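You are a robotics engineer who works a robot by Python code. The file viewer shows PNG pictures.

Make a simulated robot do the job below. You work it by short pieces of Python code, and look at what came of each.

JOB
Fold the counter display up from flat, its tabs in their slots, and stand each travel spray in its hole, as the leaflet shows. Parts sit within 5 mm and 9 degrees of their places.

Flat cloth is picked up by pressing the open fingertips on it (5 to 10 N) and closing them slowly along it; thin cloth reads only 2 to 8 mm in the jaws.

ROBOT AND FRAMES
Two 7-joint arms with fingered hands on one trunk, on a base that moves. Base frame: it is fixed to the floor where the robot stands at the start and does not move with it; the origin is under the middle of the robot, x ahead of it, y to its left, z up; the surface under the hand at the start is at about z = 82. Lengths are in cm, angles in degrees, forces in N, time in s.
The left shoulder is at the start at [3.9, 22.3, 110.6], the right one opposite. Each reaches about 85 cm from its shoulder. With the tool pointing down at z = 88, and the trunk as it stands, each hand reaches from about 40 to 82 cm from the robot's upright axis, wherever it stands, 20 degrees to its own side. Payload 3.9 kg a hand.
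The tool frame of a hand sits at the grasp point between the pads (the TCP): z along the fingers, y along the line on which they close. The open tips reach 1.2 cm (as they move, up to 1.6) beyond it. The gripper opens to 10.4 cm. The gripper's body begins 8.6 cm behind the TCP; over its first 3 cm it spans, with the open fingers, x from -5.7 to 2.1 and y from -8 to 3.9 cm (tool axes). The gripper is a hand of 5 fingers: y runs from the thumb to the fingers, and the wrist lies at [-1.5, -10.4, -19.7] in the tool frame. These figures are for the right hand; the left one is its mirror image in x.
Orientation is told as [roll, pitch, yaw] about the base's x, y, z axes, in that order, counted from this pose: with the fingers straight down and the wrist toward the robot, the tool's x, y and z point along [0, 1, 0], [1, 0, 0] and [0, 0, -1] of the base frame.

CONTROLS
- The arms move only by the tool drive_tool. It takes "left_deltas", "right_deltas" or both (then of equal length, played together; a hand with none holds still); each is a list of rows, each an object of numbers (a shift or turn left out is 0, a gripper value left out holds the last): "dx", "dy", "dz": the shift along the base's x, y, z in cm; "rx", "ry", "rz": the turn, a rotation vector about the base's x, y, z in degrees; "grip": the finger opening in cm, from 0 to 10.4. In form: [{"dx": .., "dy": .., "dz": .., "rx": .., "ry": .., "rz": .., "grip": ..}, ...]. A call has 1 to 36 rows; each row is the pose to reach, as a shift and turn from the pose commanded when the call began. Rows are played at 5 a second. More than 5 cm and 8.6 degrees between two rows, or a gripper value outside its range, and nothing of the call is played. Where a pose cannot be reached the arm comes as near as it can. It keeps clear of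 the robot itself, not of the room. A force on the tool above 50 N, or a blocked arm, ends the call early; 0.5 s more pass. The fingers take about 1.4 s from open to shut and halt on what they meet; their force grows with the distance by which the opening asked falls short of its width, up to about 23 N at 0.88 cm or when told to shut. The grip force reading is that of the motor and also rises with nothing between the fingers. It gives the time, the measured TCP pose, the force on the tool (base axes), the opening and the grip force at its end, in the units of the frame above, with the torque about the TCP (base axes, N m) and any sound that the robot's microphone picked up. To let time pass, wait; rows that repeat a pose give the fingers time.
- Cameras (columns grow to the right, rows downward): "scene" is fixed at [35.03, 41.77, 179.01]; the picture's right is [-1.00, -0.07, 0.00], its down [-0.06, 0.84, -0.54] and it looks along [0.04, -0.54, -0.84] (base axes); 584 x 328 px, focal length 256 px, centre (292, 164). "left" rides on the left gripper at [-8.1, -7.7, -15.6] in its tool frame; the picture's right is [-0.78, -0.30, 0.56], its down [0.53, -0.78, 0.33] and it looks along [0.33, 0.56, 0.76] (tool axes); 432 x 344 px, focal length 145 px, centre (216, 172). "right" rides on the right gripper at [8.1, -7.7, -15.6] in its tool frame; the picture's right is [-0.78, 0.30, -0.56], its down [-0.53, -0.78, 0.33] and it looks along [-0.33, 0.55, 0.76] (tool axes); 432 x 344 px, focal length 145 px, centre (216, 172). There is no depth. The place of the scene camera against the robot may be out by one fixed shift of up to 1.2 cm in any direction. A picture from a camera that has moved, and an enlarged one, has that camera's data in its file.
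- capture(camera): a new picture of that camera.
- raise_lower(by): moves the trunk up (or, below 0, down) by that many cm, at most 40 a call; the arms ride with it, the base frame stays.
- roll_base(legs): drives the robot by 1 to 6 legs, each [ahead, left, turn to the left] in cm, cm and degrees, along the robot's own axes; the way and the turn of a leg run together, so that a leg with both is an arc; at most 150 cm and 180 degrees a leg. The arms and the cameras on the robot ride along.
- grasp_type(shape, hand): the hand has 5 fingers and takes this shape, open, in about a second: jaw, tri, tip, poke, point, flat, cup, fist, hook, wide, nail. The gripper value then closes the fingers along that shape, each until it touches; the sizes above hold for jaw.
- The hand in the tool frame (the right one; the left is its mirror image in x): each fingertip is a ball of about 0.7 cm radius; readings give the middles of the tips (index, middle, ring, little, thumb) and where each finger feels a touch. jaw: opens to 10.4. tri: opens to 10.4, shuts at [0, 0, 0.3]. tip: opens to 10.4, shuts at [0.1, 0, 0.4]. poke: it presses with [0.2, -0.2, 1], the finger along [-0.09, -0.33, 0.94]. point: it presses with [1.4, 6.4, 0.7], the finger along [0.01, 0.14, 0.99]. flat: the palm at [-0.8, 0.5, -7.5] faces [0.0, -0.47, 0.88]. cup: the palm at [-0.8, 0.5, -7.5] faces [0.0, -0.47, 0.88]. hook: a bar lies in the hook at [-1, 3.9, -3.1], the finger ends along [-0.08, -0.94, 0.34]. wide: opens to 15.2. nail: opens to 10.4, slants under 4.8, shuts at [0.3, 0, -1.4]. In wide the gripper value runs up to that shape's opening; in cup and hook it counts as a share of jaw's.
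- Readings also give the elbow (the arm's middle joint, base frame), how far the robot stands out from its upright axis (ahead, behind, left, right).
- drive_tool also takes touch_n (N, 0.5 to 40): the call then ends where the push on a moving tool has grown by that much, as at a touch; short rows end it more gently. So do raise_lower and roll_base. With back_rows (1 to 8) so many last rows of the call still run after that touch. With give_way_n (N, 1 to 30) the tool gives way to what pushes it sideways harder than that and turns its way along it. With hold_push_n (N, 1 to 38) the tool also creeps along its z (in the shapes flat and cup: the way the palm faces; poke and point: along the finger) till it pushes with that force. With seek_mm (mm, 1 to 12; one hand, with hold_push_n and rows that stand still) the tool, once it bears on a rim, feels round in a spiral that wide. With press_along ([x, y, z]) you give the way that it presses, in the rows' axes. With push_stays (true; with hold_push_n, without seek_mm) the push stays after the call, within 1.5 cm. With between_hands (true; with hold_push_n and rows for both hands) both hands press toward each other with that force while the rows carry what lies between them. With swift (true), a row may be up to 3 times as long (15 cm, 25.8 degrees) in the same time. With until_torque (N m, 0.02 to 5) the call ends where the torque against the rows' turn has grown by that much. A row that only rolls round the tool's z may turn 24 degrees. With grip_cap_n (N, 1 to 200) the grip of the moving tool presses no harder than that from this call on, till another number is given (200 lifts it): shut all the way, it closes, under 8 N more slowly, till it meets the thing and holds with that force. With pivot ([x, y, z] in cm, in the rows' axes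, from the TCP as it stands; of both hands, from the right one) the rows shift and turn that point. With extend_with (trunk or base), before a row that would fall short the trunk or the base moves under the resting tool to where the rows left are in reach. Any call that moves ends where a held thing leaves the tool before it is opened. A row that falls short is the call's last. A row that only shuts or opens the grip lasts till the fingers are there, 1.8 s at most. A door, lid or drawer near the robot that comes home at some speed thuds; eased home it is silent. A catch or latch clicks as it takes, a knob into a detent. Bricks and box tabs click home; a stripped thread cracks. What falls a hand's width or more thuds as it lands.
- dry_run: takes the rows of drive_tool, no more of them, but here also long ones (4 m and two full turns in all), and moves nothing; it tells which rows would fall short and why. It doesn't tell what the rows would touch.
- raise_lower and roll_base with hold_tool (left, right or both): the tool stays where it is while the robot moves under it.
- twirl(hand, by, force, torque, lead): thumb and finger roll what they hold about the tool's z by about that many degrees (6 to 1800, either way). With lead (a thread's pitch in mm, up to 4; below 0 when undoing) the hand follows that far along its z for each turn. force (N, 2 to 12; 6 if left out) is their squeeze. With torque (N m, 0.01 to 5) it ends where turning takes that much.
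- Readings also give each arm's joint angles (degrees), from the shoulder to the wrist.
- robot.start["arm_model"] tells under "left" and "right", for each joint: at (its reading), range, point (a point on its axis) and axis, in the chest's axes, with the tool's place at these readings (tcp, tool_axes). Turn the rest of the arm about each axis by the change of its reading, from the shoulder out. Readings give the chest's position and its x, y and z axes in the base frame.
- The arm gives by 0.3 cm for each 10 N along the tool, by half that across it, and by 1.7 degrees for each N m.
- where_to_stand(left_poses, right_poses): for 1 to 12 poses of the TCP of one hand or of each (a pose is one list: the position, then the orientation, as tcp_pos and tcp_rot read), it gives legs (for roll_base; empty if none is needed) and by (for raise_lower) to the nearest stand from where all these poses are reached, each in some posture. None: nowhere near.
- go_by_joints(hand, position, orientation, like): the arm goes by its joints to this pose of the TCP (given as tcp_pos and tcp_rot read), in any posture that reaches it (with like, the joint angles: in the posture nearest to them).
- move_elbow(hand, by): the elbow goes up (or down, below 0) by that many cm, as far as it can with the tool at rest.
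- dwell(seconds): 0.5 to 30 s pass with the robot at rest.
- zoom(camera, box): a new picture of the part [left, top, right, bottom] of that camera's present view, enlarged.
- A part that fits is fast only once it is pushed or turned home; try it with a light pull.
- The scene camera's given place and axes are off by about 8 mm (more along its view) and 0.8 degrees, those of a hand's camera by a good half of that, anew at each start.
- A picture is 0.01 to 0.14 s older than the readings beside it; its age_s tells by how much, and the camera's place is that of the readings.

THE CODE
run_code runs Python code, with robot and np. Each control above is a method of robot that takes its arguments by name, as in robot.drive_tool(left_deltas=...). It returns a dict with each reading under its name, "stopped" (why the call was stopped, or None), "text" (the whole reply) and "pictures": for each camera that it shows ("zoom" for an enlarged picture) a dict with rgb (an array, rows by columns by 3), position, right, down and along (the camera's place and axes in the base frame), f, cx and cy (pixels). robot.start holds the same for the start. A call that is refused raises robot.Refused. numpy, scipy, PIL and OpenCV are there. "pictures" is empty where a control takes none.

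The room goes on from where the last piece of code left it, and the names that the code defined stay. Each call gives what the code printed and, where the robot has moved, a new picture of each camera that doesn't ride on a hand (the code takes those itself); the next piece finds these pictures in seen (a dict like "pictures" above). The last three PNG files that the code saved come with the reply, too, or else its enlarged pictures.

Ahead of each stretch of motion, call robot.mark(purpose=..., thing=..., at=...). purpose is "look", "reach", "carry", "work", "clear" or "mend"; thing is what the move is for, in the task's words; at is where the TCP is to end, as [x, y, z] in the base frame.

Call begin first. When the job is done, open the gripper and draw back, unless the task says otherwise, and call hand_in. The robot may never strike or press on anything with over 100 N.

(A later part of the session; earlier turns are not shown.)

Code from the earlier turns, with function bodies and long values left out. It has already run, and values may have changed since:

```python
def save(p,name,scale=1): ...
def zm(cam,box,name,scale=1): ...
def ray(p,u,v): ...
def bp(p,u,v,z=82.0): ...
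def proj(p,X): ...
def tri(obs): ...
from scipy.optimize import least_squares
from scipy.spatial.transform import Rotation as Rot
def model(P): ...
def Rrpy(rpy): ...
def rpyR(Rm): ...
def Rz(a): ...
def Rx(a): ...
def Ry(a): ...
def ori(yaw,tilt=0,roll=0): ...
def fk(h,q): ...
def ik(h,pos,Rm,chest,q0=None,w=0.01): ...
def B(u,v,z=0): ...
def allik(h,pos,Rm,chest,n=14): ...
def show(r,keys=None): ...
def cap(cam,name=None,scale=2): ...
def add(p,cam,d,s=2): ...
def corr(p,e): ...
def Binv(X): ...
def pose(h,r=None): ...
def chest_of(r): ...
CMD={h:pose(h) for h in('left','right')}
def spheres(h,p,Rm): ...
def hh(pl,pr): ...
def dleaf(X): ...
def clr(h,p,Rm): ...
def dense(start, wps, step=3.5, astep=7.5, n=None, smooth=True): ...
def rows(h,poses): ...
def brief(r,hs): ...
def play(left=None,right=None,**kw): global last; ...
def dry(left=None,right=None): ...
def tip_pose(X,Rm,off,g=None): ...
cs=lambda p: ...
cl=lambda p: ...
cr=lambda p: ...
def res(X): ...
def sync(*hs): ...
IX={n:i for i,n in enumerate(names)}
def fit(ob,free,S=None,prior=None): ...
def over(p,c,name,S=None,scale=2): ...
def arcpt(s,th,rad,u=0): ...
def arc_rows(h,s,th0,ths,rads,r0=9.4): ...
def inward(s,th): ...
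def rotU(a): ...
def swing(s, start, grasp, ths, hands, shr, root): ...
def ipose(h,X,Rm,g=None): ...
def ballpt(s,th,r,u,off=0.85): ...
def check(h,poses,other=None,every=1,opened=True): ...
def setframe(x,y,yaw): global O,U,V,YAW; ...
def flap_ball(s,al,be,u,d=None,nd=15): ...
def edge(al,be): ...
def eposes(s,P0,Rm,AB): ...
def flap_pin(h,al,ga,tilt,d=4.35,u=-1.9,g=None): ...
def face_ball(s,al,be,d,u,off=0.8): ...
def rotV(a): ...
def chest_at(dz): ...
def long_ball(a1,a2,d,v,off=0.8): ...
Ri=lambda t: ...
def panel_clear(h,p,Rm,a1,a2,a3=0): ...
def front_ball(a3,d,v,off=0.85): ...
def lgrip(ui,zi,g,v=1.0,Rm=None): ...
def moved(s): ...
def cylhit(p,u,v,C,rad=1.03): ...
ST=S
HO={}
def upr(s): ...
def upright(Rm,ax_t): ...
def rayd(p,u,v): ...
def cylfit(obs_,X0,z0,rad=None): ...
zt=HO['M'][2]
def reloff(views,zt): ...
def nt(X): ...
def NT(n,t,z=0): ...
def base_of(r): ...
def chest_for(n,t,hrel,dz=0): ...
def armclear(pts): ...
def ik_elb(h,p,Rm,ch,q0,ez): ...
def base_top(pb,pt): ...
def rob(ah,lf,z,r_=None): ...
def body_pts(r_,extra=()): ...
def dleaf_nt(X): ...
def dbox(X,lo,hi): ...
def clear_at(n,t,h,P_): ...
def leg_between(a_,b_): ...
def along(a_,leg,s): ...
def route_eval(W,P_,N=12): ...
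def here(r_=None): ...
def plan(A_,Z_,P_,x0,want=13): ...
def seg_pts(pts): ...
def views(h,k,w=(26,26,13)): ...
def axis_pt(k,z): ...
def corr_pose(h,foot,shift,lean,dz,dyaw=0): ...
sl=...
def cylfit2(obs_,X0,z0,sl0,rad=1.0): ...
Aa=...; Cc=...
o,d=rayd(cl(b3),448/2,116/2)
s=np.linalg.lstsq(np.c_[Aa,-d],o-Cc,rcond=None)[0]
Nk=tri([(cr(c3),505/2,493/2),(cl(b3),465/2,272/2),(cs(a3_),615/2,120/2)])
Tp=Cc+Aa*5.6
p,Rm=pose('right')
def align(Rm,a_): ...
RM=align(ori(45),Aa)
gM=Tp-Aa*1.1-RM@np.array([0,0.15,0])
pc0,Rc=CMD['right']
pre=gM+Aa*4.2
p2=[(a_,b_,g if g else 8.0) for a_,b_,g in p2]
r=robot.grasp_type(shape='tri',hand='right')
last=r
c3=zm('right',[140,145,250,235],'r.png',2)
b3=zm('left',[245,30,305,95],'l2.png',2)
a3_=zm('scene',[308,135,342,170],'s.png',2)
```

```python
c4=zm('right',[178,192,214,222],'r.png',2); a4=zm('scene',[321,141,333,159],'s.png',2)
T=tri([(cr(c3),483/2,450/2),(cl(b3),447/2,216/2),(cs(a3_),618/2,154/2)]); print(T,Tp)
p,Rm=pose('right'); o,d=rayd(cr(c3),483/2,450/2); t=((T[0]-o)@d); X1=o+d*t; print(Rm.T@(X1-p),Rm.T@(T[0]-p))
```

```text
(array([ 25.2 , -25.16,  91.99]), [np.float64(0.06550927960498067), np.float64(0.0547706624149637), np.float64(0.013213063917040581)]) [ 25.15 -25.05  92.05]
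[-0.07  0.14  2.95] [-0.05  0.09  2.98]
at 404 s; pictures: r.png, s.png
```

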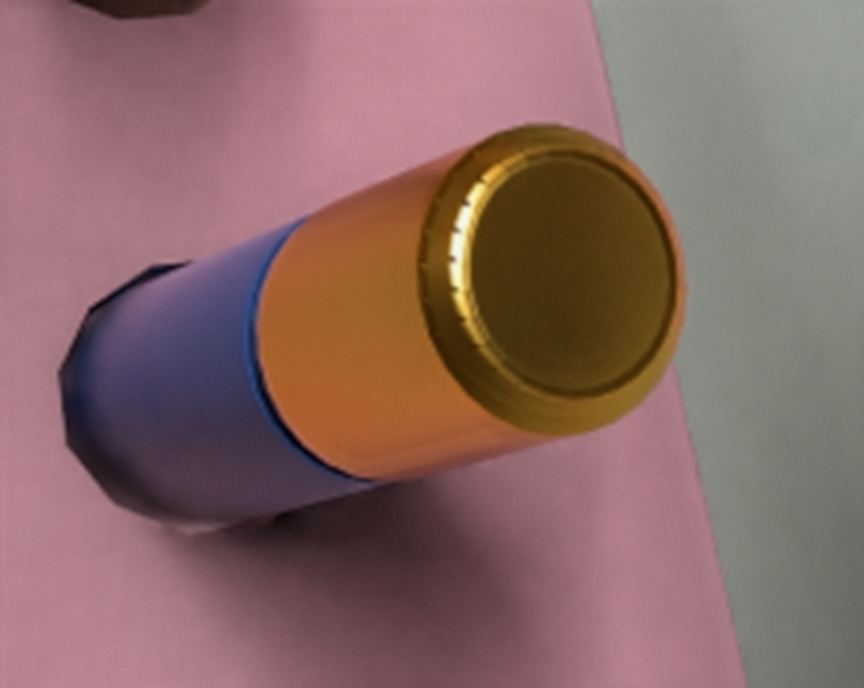

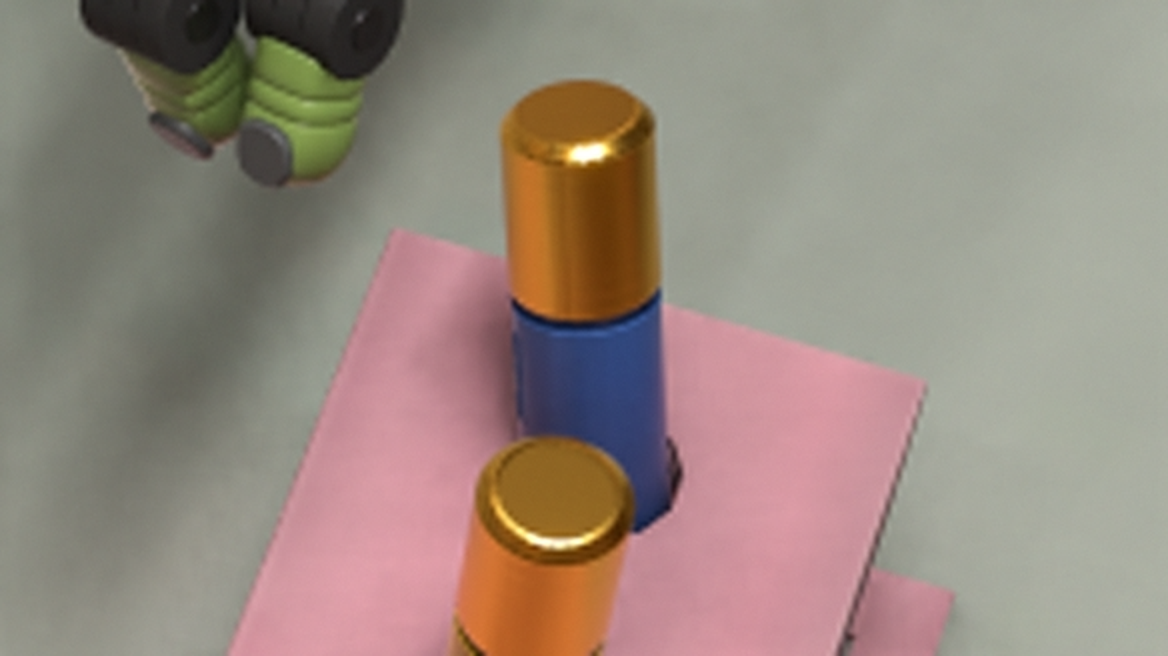

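```python
Tp=np.array([25.2,-25.14,92.0]); Aa=(Tp-Cc)/np.linalg.norm(Tp-Cc); print(Aa)
ch=chest_of(last); YA=np.array([25.51,-18.58])
def fing(g):
    y=g/2+0.72
    return [((x,y+dy,0.35+dz),rad) for x in (0.88,-0.9) for dy,dz,rad in ((0,0,0.8),(0.6,-1.3,0.95),(1.0,-2.6,0.9))]+[((0,-y+dy,0.3+dz),rad) for dy,dz,rad in ((0,0,0.85),(-0.7,-1.2,0.9),(-1.2,-2.2,1.1))]
def dyellow(p,Rm,g):
    out=[]
    for c_,rad in fing(g):
        X=p+Rm@np.array(c_); out.append(np.hypot(max(np.linalg.norm(X[:2]-YA)-1.03,0),max(X[2]-92.5,0))-rad)
    return round(min(out),1)
qR=np.array(last['right_joint angles'])
for yw in (45,65,80):
    RM=align(ori(yw),Aa); gM=Tp-Aa*1.1-RM@np.array([0,0.15,0])
    for ez in (98,106):
        q,e,pts=ik_elb('right',gM,RM,ch,qR,ez); print(yw,'e',round(e,2),q.round(0),'elbow',nt(pts[3]),'arm-leaf',armclear(pts),clr('right',gM,RM),'yellow',[dyellow(gM+Aa*d,RM,g) for d,g in ((2,4.4),(1,4),(0,3.6),(0,1.5))])
print(nt(last['right_elbow']))
for yw in (-65,-72,-80): print(yw,[dyellow(np.array([24.28,-23.0,91.4]),ori(yw),g) for g in (1.5,2.6,3.2)])
dry(right=[(gM+Aa*4.2,RM,None),(gM,RM,None)])
```

```text
[ 0.15 -0.37  0.92]
45 e 0.0 [ 57.  22. -41.  78.  75. -67.  -5.] elbow [  0.3 -16.9  98. ] arm-leaf 19.2 ('leaf', np.float64(14.2), 'table', np.float64(9.7)) yellow [np.float64(2.7), np.float64(2.4), np.float64(2.1), np.float64(2.7)]
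45 e 0.0 [ 74.  32. -73.  78.  97. -47.  -3.] elbow [  3.6 -20.5 106. ] arm-leaf 19.2 ('leaf', np.float64(14.2), 'table', np.float64(9.7)) yellow [np.float64(2.7), np.float64(2.4), np.float64(2.1), np.float64(2.7)]
65 e 0.0 [ 58.  17. -35.  67.  85. -74. -34.] elbow [  0.1 -14.2  98. ] arm-leaf 16.3 ('leaf', np.float64(10.5), 'table', np.float64(10.0)) yellow [np.float64(2.4), np.float64(2.0), np.float64(1.7), np.float64(2.6)]
65 e 0.0 [ 75.  28. -73.  67. 117. -54. -38.] elbow [  3.7 -18.5 106. ] arm-leaf 16.3 ('leaf', np.float64(10.5), 'table', np.float64(10.0)) yellow [np.float64(2.4), np.float64(2.0), np.float64(1.7), np.float64(2.6)]
80 e 0.0 [ 59.   7. -20.  55.  78. -89. -55.] elbow [-0.8 -9.4 98. ] arm-leaf 14.0 ('leaf', np.float64(7.5), 'table', np.float64(9.8)) yellow [np.float64(2.5), np.float64(2.2), np.float64(1.8), np.float64(2.7)]
80 e 0.0 [ 75.  23. -71.  55. 125. -65. -59.] elbow [  3.7 -15.7 106. ] arm-leaf 14.0 ('leaf', np.float64(7.5), 'table', np.float64(9.8)) yellow [np.float64(2.5), np.float64(2.2), np.float64(1.8), np.float64(2.7)]
[  2.2 -18.2 101.1]
-65 [np.float64(1.1), np.float64(1.0), np.float64(1.0)]
-72 [np.float64(0.8), np.float64(0.7), np.float64(0.6)]
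-80 [np.float64(0.5), np.float64(0.3), np.float64(0.2)]
every row is in reach
right fingertips at the last pose, as now bent (base frame): [[25.4, -19.3, 92.8], [27.1, -19.5, 92.3], [28.1, -27.9, 95.1], [29.3, -28.4, 95.5], [23.9, -30.3, 88.6]]
at 406 s; pictures: scene
```

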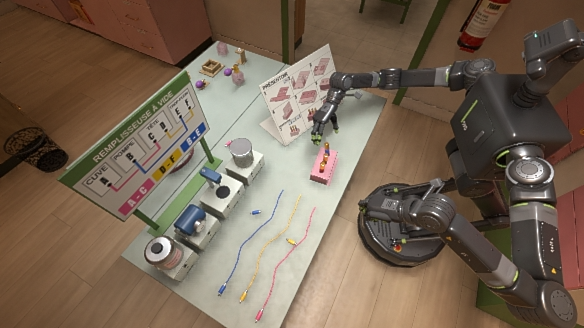

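```python
RM=align(ori(80),Aa); gM=Tp-Aa*1.1-RM@np.array([0,0.12,0])
p2=dense((*CMD['right'],None),[(gM+Aa*3.8,RM,None)],n=6); p2=[(a_,b_,g) for (a_,b_,_),g in zip(p2,(9,7.5,6,5,4.6,4.6))]
p2+=[(gM+Aa*d,RM,g) for d,g in ((2.9,4.6),(1.8,4.4),(0.8,4.1),(0.2,3.8),(0,3.5))]
r=play(right=p2); p,Rm=pose('right'); print('top in tool',Rm.T@(Tp-p),r['right_fingertips'],nt(last['right_elbow']))
c3=zm('right',[160,145,250,225],'r.png',2); b3=zm('left',[245,30,305,95],'l2.png',2); a3_=zm('scene',[308,135,342,170],'s.png',2)
```

```text
t 410.7 stopped None
right tcp [ 24.98 -24.93  90.79] B [-2.59 -6.08  8.54] rot [13.1, -20.0, 77.7] F [-0.3, 0.0, -0.1] w 3.56 gf 0.0 q [64.1, 16.4, -42.6, 55.5, 98.7, -77.5, -54.3]
   index [0.81 2.37 0.44] [-3.65 -3.85  9.12] thumb [-0.05 -2.54  0.33] [-2.43 -8.35  7.36]
   right joints allow a turn about the tool's z of [180.0, -30.0]
top in tool [ 0.02  0.27 -1.22] [[0.81, 2.37, 0.44], [-0.83, 2.51, 0.37], [-2.55, -0.69, -5.43], [-3.69, -0.81, -6.21], [-0.05, -2.54, 0.33]] [  1.6 -13.5 100.4]
at 411 s; pictures: scene, r.png, l2.png, s.png
```

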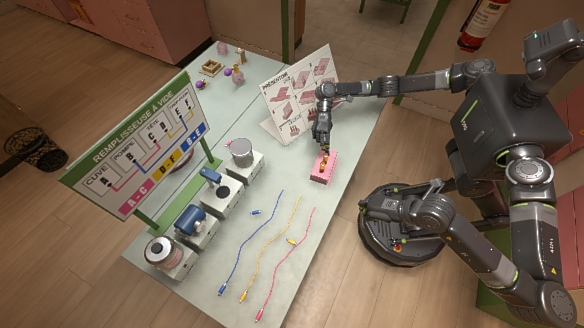

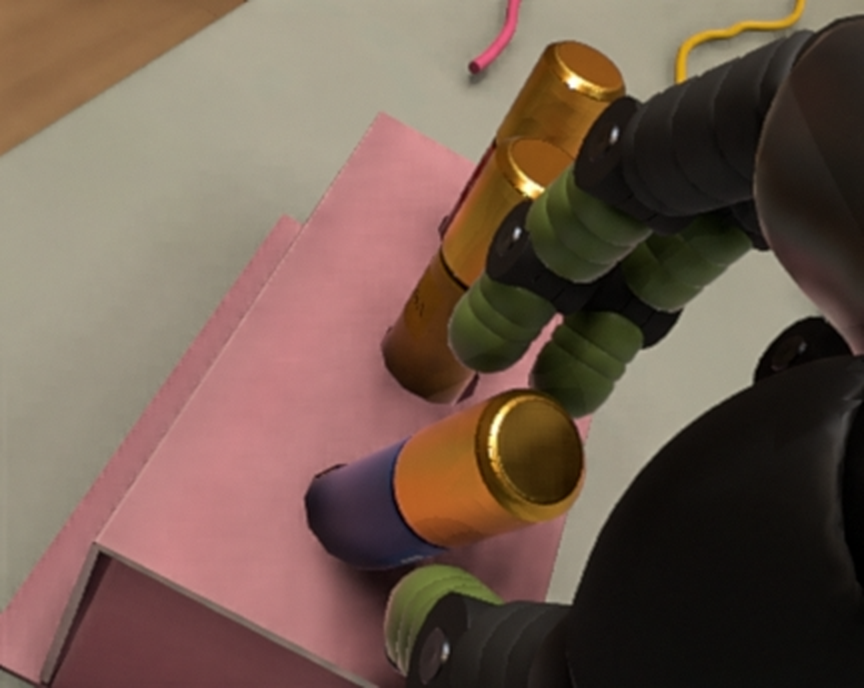

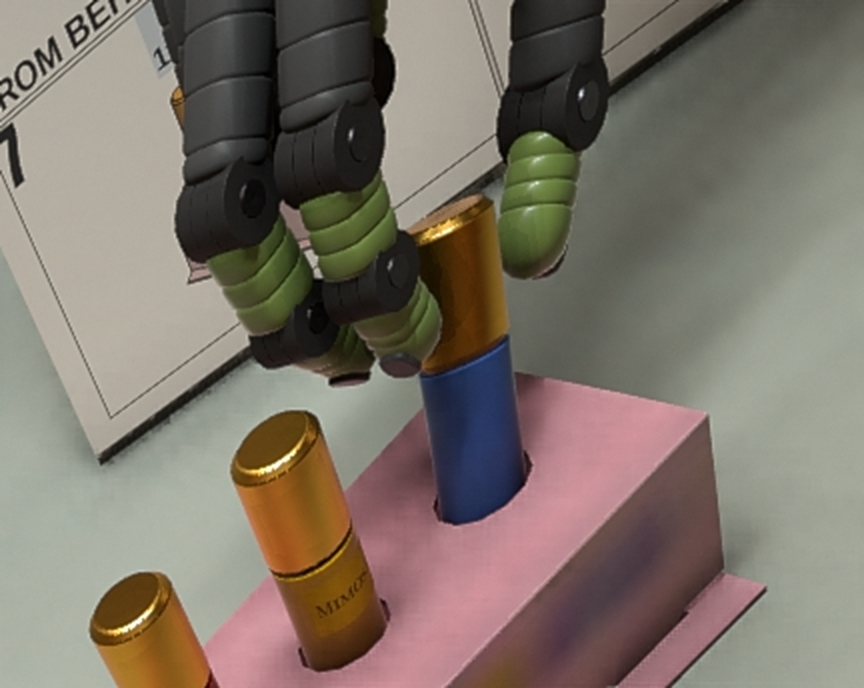

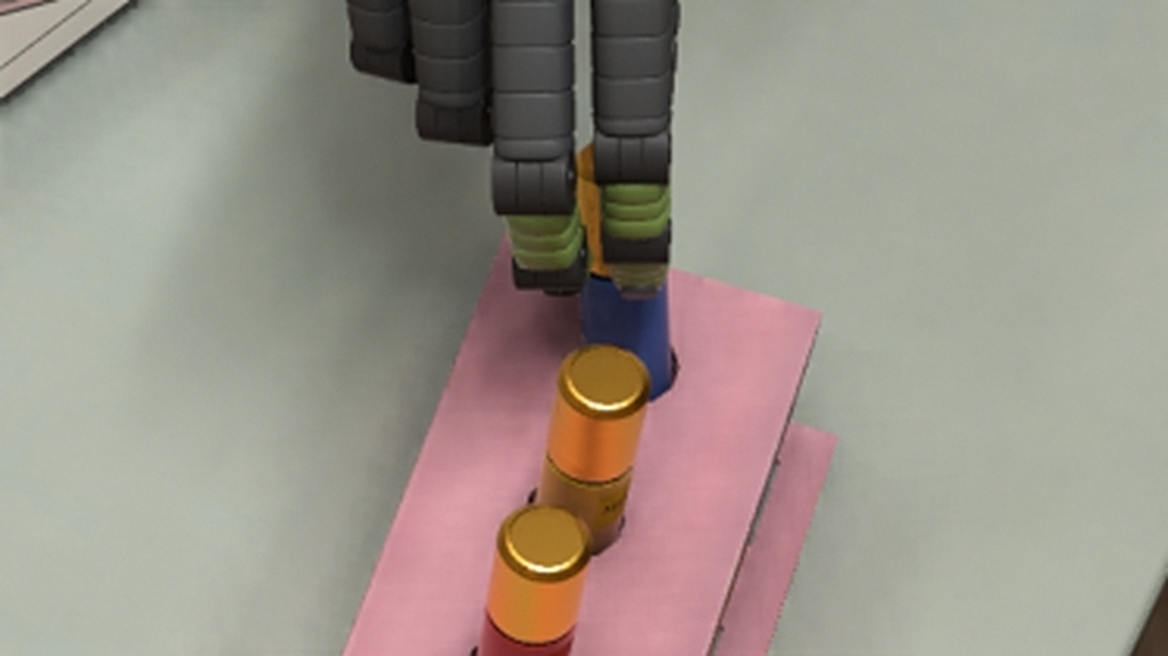

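```python
for t_ in last['right_fingertips'][:2]+last['right_fingertips'][4:]:
    X=p+Rm@np.array(t_); print(np.round(proj(cr(c3),X)*2),np.round(proj(cl(b3),X)*2),np.round(proj(cs(a3_),X)*2))
for X in (Tp,Tp-Aa*2.8): print(np.round(proj(cr(c3),X)*2),np.round(proj(cl(b3),X)*2),np.round(proj(cs(a3_),X)*2))
o,d=rayd(cr(c3),536/2,450/2); X1=o+d*((Tp-o)@d); print(Rm.T@(X1-p))
```

```text
[483. 330.] [412. 341.] [641. 268.]
[565. 371.] [354. 352.] [567. 266.]
[428. 638.] [543. 239.] [638. 151.]
[541. 442.] [445. 216.] [618. 154.]
[445. 480.] [463. 359.] [623. 261.]
[ 0.02  0.15 -1.16]
at 411 s; pictures: none, as the robot has not moved
```

```python
pc0,Rc=CMD['right']; pc0=pc0+Rc@np.array([0.06,0,-0.05])
r=play(right=[(pc0,Rc,g) for g in (2.8,2.2,1.7,1.15,1.15,1.15)],grip_cap_n=6); print(r['right_fingertips'])
c3=zm('right',[160,145,250,225],'r.png',2); b3=zm('left',[245,30,305,95],'l2.png',2); a3_=zm('scene',[308,135,342,170],'s.png',2)
```

```text
t 413.9 stopped None
right tcp [ 25.   -24.85  90.94] B [-2.59 -6.    8.69] rot [13.1, -20.0, 77.7] F [-0.5, 0.5, -0.4] w 1.9 gf 4.1 q [64.2, 16.4, -42.5, 55.6, 98.7, -77.5, -54.2]
   index [0.89 1.57 0.3 ] [-3.64 -4.57  9.14] thumb [ 0.01 -1.41  0.22] [-2.55 -7.25  8.01]
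   left_mean force [-0.13, 0.09, 0.04]
   right_mean force [-0.01, -0.1, -0.22]
   right_touch [[0.48, 1.14, 0.31], [-0.47, 1.1, 0.28], None, None, [0.02, -0.79, 0.17]]
   right joints allow a turn about the tool's z of [180.0, -30.0]
[[0.89, 1.57, 0.3], [-0.89, 1.63, 0.31], [-2.52, -0.52, -6.32], [-3.69, -0.6, -6.82], [0.01, -1.41, 0.22]]
at 414 s; pictures: scene, r.png, l2.png, s.png
```

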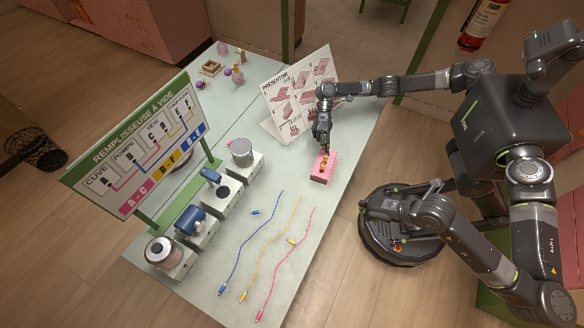

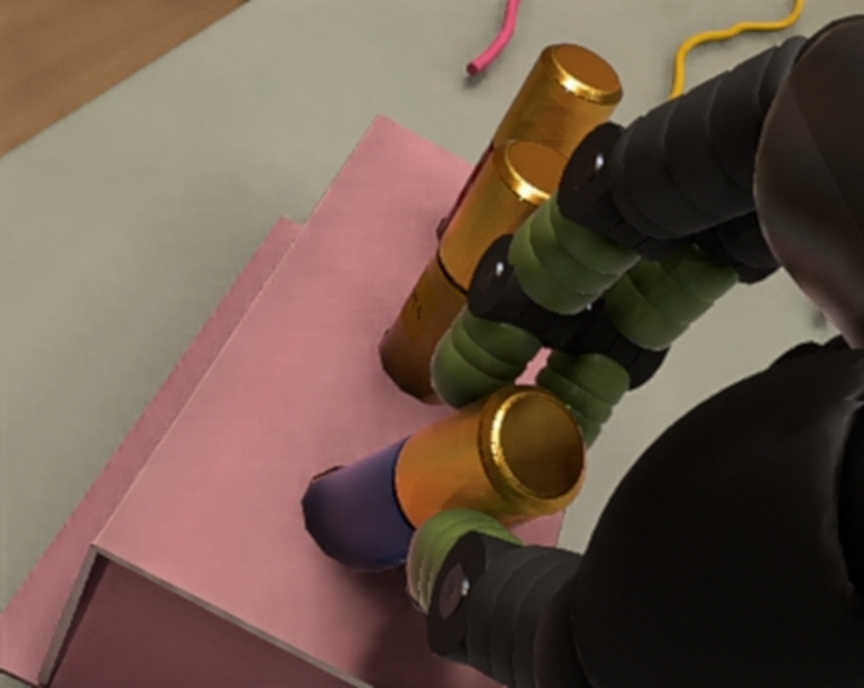

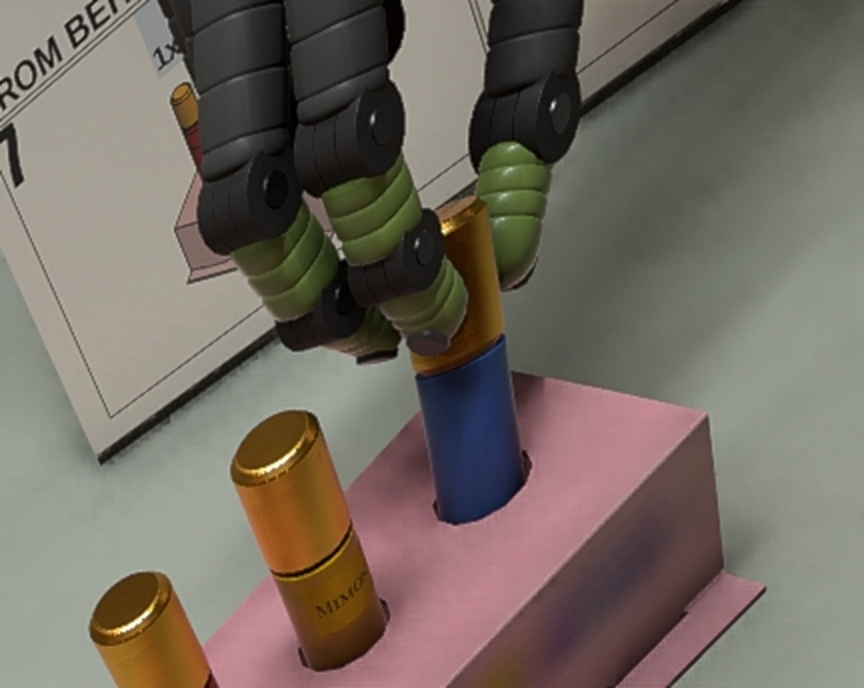

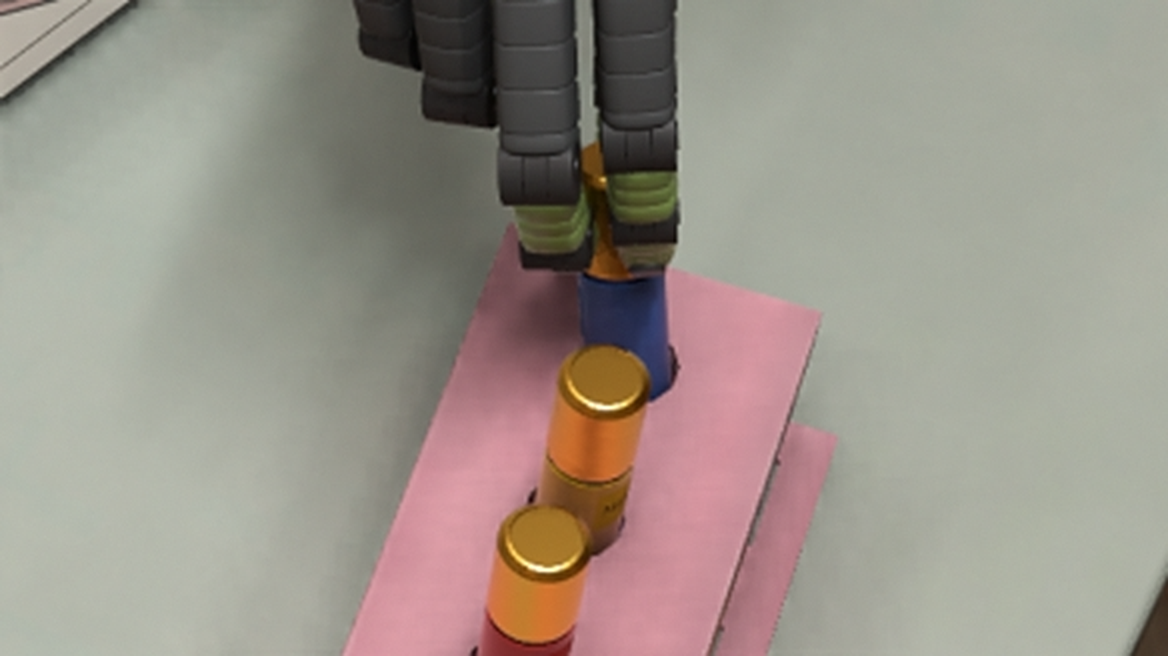

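```python
p,Rm=pose('right'); Cr=np.array([24.33,-23.05,zt])
q_t=Rm.T@(Cr-p); a_t=np.array([0.0,0.02,-1.0]); a_t/=np.linalg.norm(a_t); print(q_t,Rm.T@Aa)
q_t=np.array([0.02,0.2,q_t[2]])
def mendpose(lean_frac,L_,psi):
    rv=np.cross([0,0,1],Aa); rv=rv/np.linalg.norm(rv)*np.arcsin(np.linalg.norm(rv))*lean_frac
    Q=Rot.from_rotvec(rv).as_matrix(); a_=Q@np.array([0,0,1.]); R_=Q@upright(ori(psi),-a_t)
    return (Cr+a_*L_-R_@q_t,R_,None)
print(mendpose(1,0,80)[0],p,CMD['right'][0])
prof=[(0.93,0.1,79),(0.8,0.3,75),(0.66,0.6,68.5),(0.52,0.9,61.5),(0.39,1.1,54),(0.27,1.2,46.5),(0.17,1.2,38.7),(0.08,1.2,30.7),(0.02,1.2,22.6)]
prof+=[(0,float(np.interp(y,[-72,-40,14],[0.7,1.0,1.2])),y) for y in (14.4,6.2,-2,-10.2,-18.4,-26.6,-34.8,-43,-51.2,-59,-65.5,-69)]
p2=[mendpose(*x) for x in prof]
print([float(dyellow(a_,b_,1.5)) for a_,b_,_ in p2])
print([round(float(np.degrees(Rot.from_matrix(y[1]@x[1].T).magnitude())),1) for x,y in zip([CMD['right']]+p2[:-1],p2)])
dry(right=p2)
```

```text
[0.02 0.13 4.5 ] [ 0.  0. -1.]
[ 24.96 -24.99  90.89] [ 25.   -24.85  90.94] [ 24.96 -24.85  91.01]
[2.8, 2.5, 2.3, 2.0, 1.8, 1.6, 1.4, 1.3, 1.3, 1.5, 1.7, 1.8, 2.0, 2.2, 2.4, 2.5, 2.2, 1.9, 1.5, 1.3, 1.1]
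[1.4, 5.0, 7.3, 7.7, 8.1, 8.0, 8.1, 8.3, 8.2, 8.2, 8.2, 8.2, 8.2, 8.2, 8.2, 8.2, 8.2, 8.2, 7.8, 6.5, 3.5]
every row is in reach
right fingertips at the last pose, as now bent (base frame): [[25.7, -24.0, 91.7], [24.0, -24.6, 91.7], [21.7, -23.0, 98.3], [20.6, -23.5, 98.8], [23.8, -21.5, 91.8]]
at 414 s; pictures: scene
```

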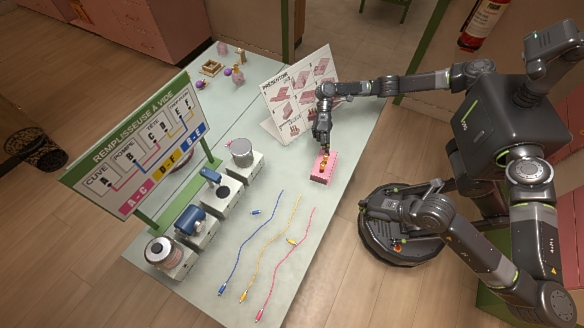

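```python
PF=np.array([(1,0,80)]+prof,float)
def resample(PF,i0,i1,n):
    s=np.linspace(i0,i1,n+1)[1:]; return [mendpose(*[np.interp(x,range(len(PF)),PF[:,k]) for k in range(3)]) for x in s]
robot.mark(purpose='mend',thing='blue travel spray, upright with its label to the front',at=[24.3,-23.0,91.4])
r=play(right=resample(PF,0,11,17),touch_n=6); print(r['right_fingertips'])
c3=zm('right',[140,145,250,235],'r.png',2); b3=zm('left',[245,30,305,95],'l2.png',2); a3_=zm('scene',[308,135,342,170],'s.png',2)
```

```text
t 417.8 stopped None
right tcp [ 24.19 -23.11  92.46] B [-3.87 -4.57 10.21] rot [-0.1, -1.2, 6.2] F [-0.7, 0.1, -0.3] w 1.9 gf 4.3 q [67.9, 15.3, -60.9, 92.1, 32.5, -89.0, 53.3]
   index [0.83 1.57 0.45] [-2.74 -3.19  9.79] thumb [ 0.01 -1.41  0.22] [-5.16 -5.11  9.96]
   right_touch [[0.53, 1.07, 0.27], [-0.43, 1.14, 0.29], None, None, [0.02, -0.78, 0.23]]
   right joints allow a turn about the tool's z of [110.0, -120.0]
[[0.83, 1.57, 0.45], [-0.91, 1.57, 0.29], [-2.49, -0.52, -6.31], [-3.69, -0.6, -6.82], [0.01, -1.41, 0.22]]
at 418 s; pictures: scene, r.png, l2.png, s.png
```

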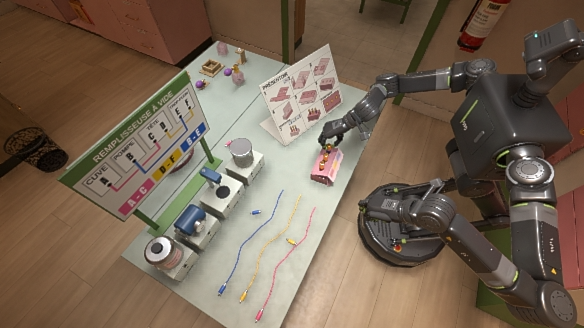

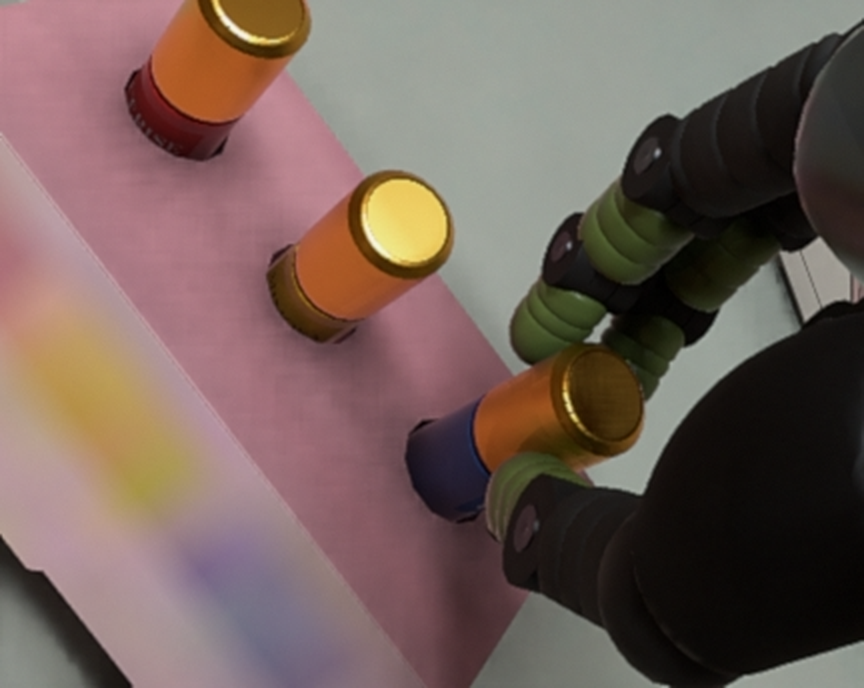

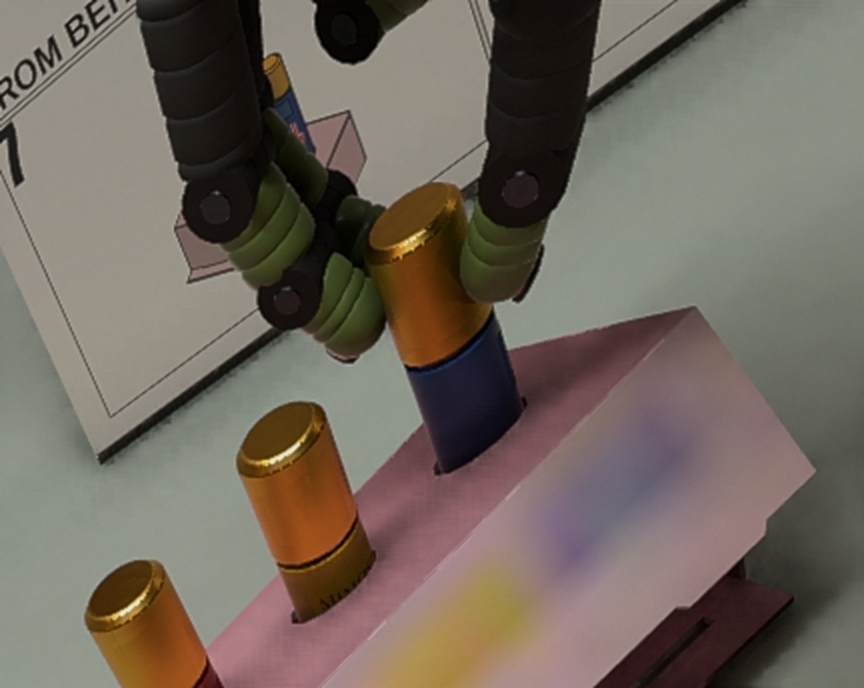

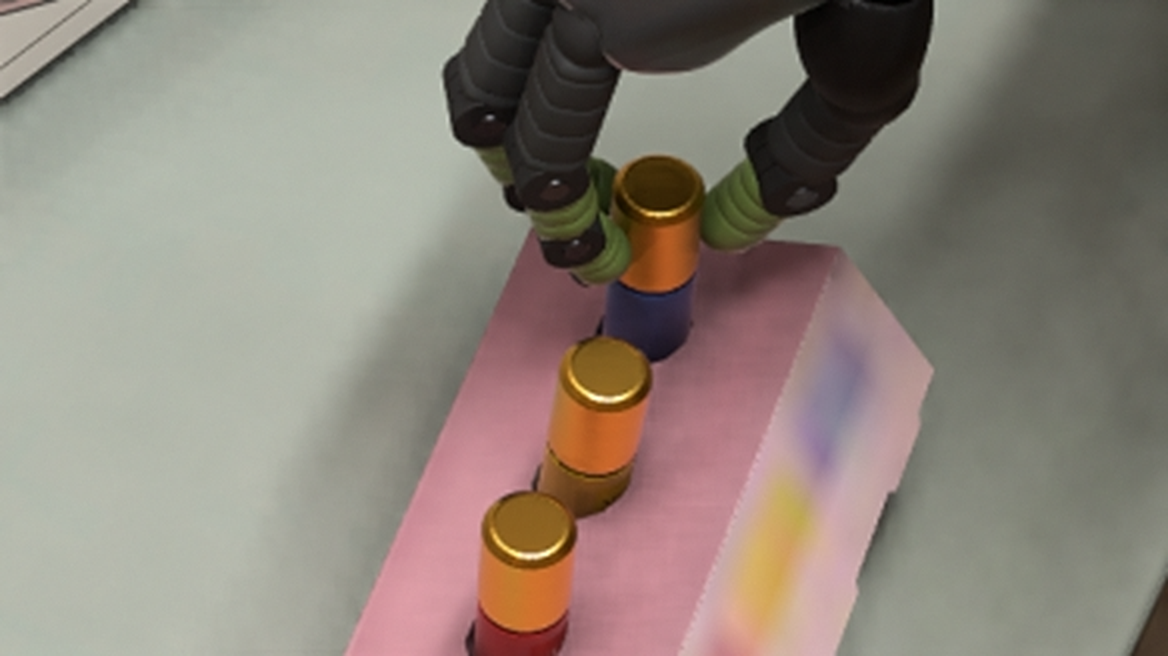

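```python
print(last['text'])
b=zm('left',[220,35,320,140],'l2.png',2); c=zm('right',[80,110,260,290],'r.png',2); a=zm('scene',[303,138,349,190],'s.png',2)
```

```text
t: 417.8
left_tcp_pos: [10.85, 9.2, 100.89]
left_tcp_rot: [-0.4, 0.0, -30.0]
left_ft_force: [0.5, -0.8, 0.9]
left_moment: [0.02, -0.02, 0.03]
left_width: 4.9
left_grip_force: 0.0
left_shape: tri
left_fingertips: [[-0.96, 3.09, 0.41], [0.8, 3.18, 0.47], [2.44, -0.68, -5.52], [3.61, -0.83, -6.25], [-0.03, -3.27, 0.3]]
left_joint angles: [59.8, 77.3, -40.7, 118.6, 86.4, -71.0, 8.9]
left_elbow: [-21.34, 31.93, 111.51]
right_tcp_pos: [24.19, -23.11, 92.46]
right_tcp_rot: [-0.1, -1.2, 6.2]
right_ft_force: [-0.7, 0.1, -0.3]
right_moment: [-0.02, 0.0, -0.02]
right_width: 1.9
right_grip_force: 4.3
right_shape: tri
right_fingertips: [[0.83, 1.57, 0.45], [-0.91, 1.57, 0.29], [-2.49, -0.52, -6.31], [-3.69, -0.6, -6.82], [0.01, -1.41, 0.22]]
right_touch: [[0.53, 1.07, 0.27], [-0.43, 1.14, 0.29], -, -, [0.02, -0.78, 0.23]]
right_joint angles: [67.9, 15.3, -60.9, 92.1, 32.5, -89.0, 53.3]
right_elbow: [-0.16, -51.32, 102.19]
right joints allow a turn about the tool's z of: [110.0, -120.0]
trunk travel left (down, up): [-26.6, 12.5]
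robot x, y, heading: [-32.01, -21.68, -0.3]
stands out: [61.8, 38.5, 61.5, 36.4]
chest position: [-33.25, -21.66, 115.13]
chest axes: [[0.9983, -0.0044, -0.0586], [0.0043, 1.0, -0.0017], [0.0586, 0.0014, 0.9983]]
at 418 s; pictures: l2.png, r.png, s.png
```

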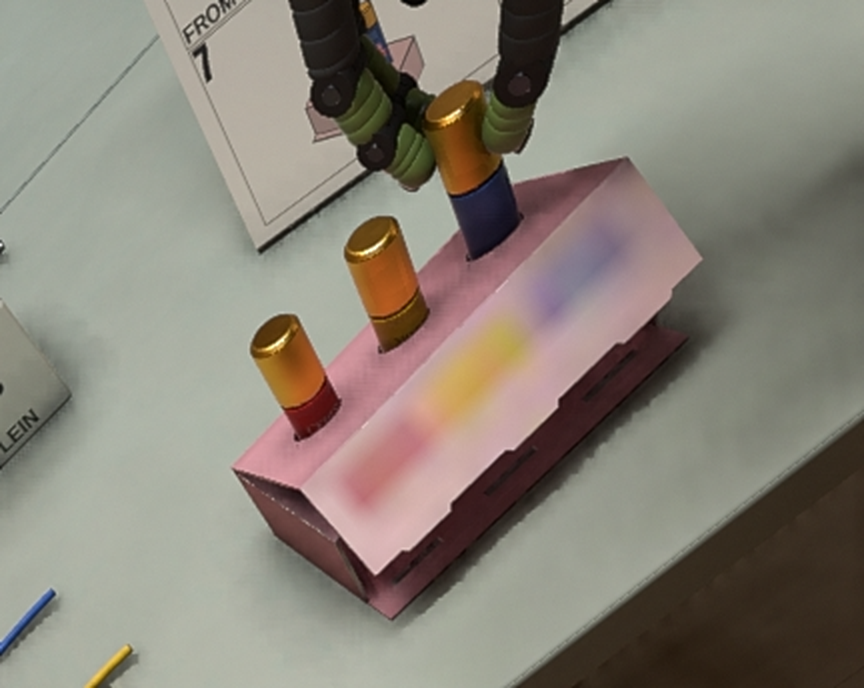

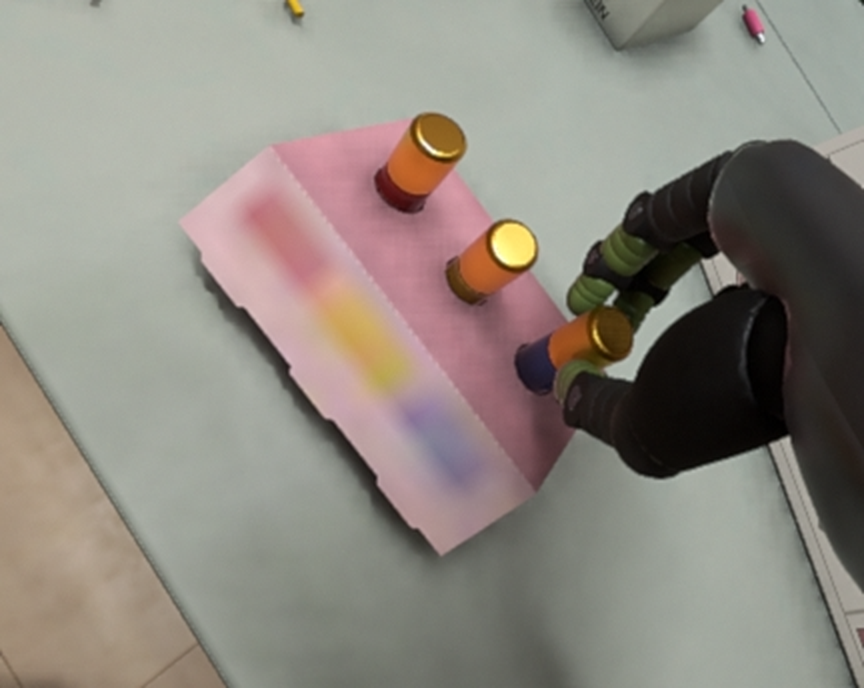

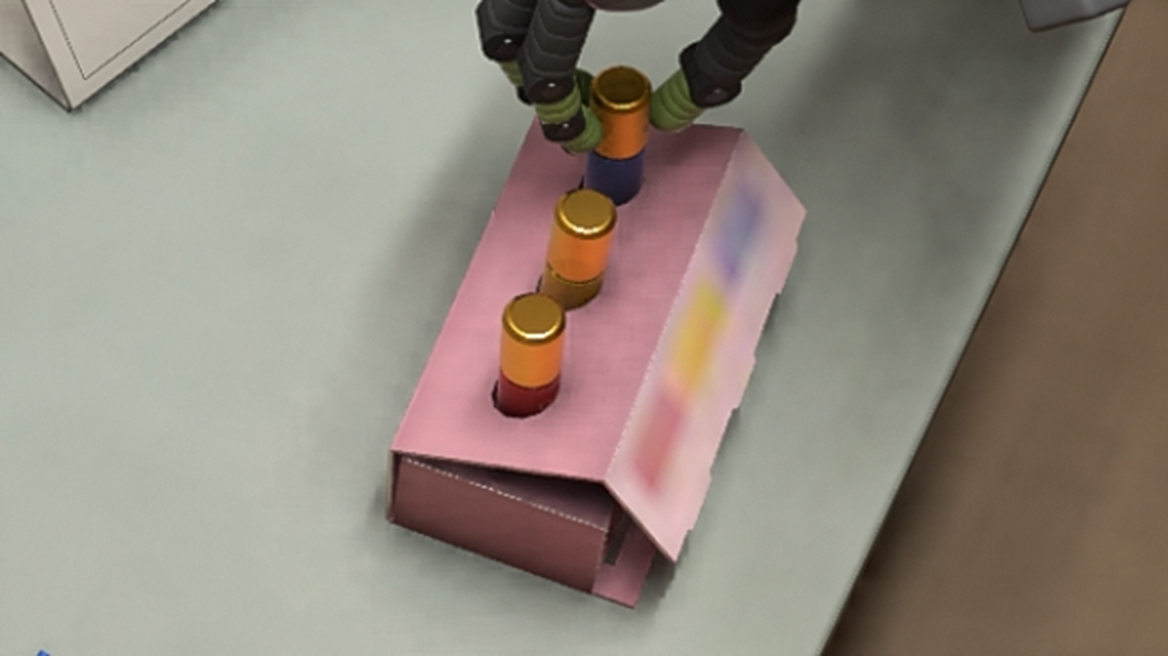

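```python
ob=[(c,2,dict(tfL=(274,145),eL=(179,222),tfR=(535,490),eR=(442,556)),2),
    (b,1,dict(tfR=(626,156),eR=(703,258),eL=(376,575),tfL=(302,486),btL=(233,469),FL=(392,619),FR=(689,339),BL=(273,536),Lcf=(336,541)),2),
    (a,0,dict(btL=(394,450),tfL=(604,481),eL=(675,562),eR=(806,209),tfR=(742,127),FL=(635,607),BL=(388,518),Lcf=(607,530),Lcb=(403,459),Lrf=(592,593)),2)]
S=ST.copy(); S[IX['a2']]=70; S[IX['a3']]=55; S[IX['aL1']]=90
S=fit(ob,['x','y','yaw','a1','a2','a3','aL1'],S=S); ST=S; setframe(*S[[IX['x'],IX['y'],IX['yaw']]]); m=model(S)
for k in ['btL','tfL','eL','hL','hM','hR']: print(k,Binv(m[k]),m[k])
Tr=tri([(cr(c),439/2,135/2),(cl(b),274/2,334/2),(cs(a),534/2,315/2)]); Ty=tri([(cr(c),514/2,244/2),(cl(b),371/2,236/2),(cs(a),586/2,211/2)]); Tb=tri([(cr(c),609/2,333/2),(cl(b),454/2,102/2),(cs(a),622/2,85/2)])
for T in (Tr,Ty,Tb): print(T[0],Binv(T[0]),np.round(T[1],2))
```

```text
{'x': 28.58, 'y': -19.93, 'yaw': -18.32, 'a1': 88.44, 'a2': 70.69, 'a3': 70.69, 'aL1': 90.67} rms 0.95
btL [0.13 7.48 4.65] [ 31.06 -12.86  86.9 ]
tfL [-6.63  7.48  7.23] [ 24.64 -10.74  89.48]
eL [-9.53  7.48  3.8 ] [21.89 -9.83 86.05]
hL [-3.3   4.49  5.96] [ 26.86 -14.63  88.21]
hM [-3.3   0.    5.96] [ 25.45 -18.89  88.21]
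hR [-3.3  -4.49  5.96] [ 24.04 -23.16  88.21]
[ 27.07 -14.69  92.51] [-3.08  4.5  10.26] [0.08 0.06 0.08]
[ 25.46 -18.85  92.49] [-3.3   0.04 10.24] [0.07 0.07 0.05]
[ 24.39 -23.1   93.53] [-2.98 -4.33 11.28] [0.18 0.09 0.14]
at 418 s; pictures: none, as the robot has not moved
```

```python
YA=Ty[0][:2]
ps=np.linspace(6.2,-73,16)[1:]; w_=np.linspace(0,1,16)[1:]
C0_=np.array([24.33,-23.05,zt]); C1_=np.array([24.08,-23.13,zt]); p2=[]
for psi,s in zip(ps,w_):
    Cr=C0_+(C1_-C0_)*min(1,s*2); p2.append(mendpose(0,1.2-0.6*s,psi))
print([float(dyellow(a_,b_,1.5)) for a_,b_,_ in p2])
r=play(right=p2,touch_n=5)
c3=zm('right',[140,145,250,235],'r.png',2); b3=zm('left',[245,30,305,95],'l2.png',2); a3_=zm('scene',[308,135,342,170],'s.png',2)
```

```text
[1.5, 1.6, 1.8, 1.9, 2.0, 2.2, 2.3, 2.4, 2.3, 2.1, 1.9, 1.6, 1.4, 1.2, 1.0]
t 421.4 stopped None
right tcp [ 24.11 -22.75  91.89] B [-3.36 -4.08  9.64] rot [-0.2, -1.3, -72.8] F [0.7, -0.4, -0.7] w 1.52 gf 3.9 q [89.2, -6.7, -89.8, 54.1, 57.0, -113.6, 127.6]
   index [0.97 1.42 0.4 ] [-1.74 -4.68  9.27] thumb [ 0.08 -1.38  0.27] [-4.09 -2.92  9.34]
   right_touch [[0.5, 1.11, 0.46], [-0.46, 1.01, 0.33], None, None, [-0.06, -0.71, 0.27]]
   right joints allow a turn about the tool's z of [30.0, -200.0]
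at 421 s; pictures: scene, r.png, l2.png, s.png
```

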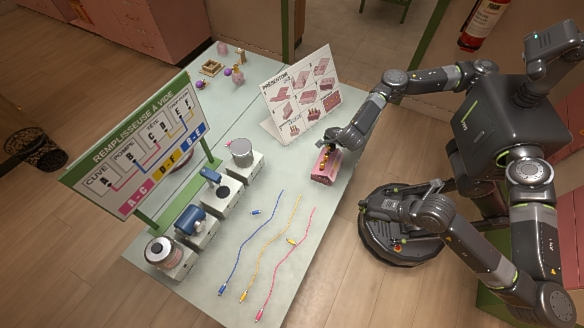

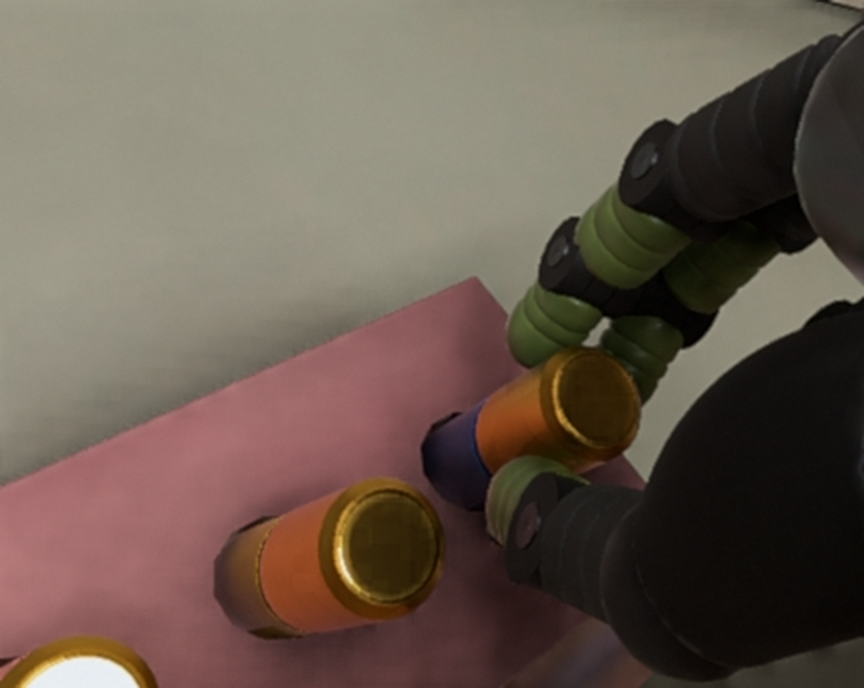

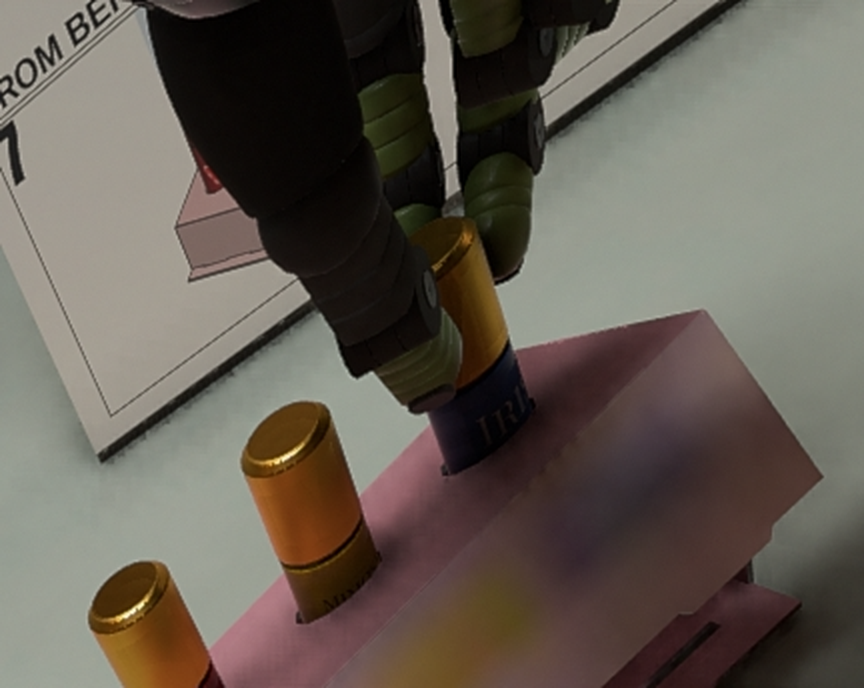

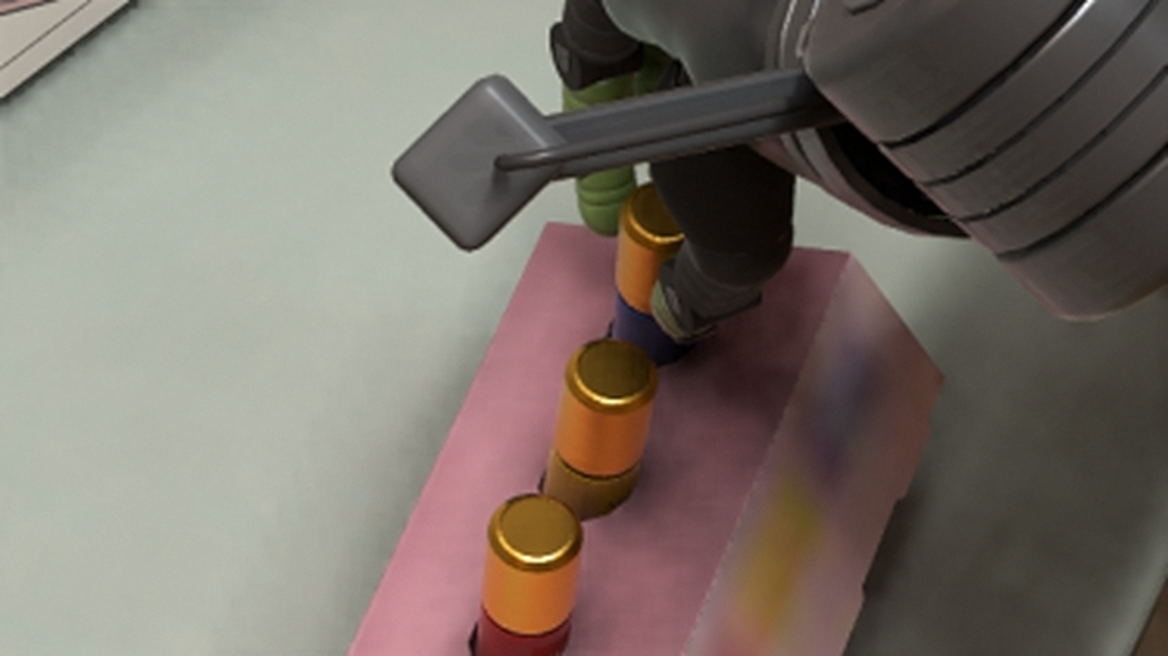

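```python
b4=zm('left',[266,48,290,78],'l2.png',2)
Tb=tri([(cr(c3),597/2,396/2),(cl(b3),440/2,243/2),(cs(a3_),663/2,208/2)]); print(Tb)
Nb=tri([(cr(c3),524/2,435/2),(cl(b3),470/2,372/2),(cs(a3_),657/2,300/2)]); print(Nb)
Hb=tri([(cr(c3),469/2,459/2),(cl(b3),489/2,437/2)]); print(Hb)
Ty=tri([(cr(c3),389/2,545/2),(cl(b3),285/2,432/2),(cs(a3_),612/2,369/2)]); print(Ty)
Cn=bp(cl(b3),481/2,412/2,89.2); print(Cn,[cylhit(cl(b3),u/2,v/2,Cn) for u,v in [(478,434),(516,412)]])
```

```text
(array([ 24.17, -23.29,  92.67]), [np.float64(0.07910627725365742), np.float64(0.1503483728861752), np.float64(0.11952416406476002)])
(array([ 23.99, -23.13,  89.8 ]), [np.float64(0.19779718366345475), np.float64(0.08349187071349899), np.float64(0.2797398970959349)])
(array([ 23.96, -23.16,  88.07]), [np.float64(0.07773434708330504), np.float64(0.07773434708331851)])
(array([ 25.34, -18.92,  92.5 ]), [np.float64(0.021221853366248183), np.float64(0.026833871559648913), np.float64(0.03481968470267267)])
[ 23.62 -22.78  89.2 ] [(119.4, 89.47, np.True_), (168.1, 89.35, np.True_)]
at 421 s; pictures: l2.png
```

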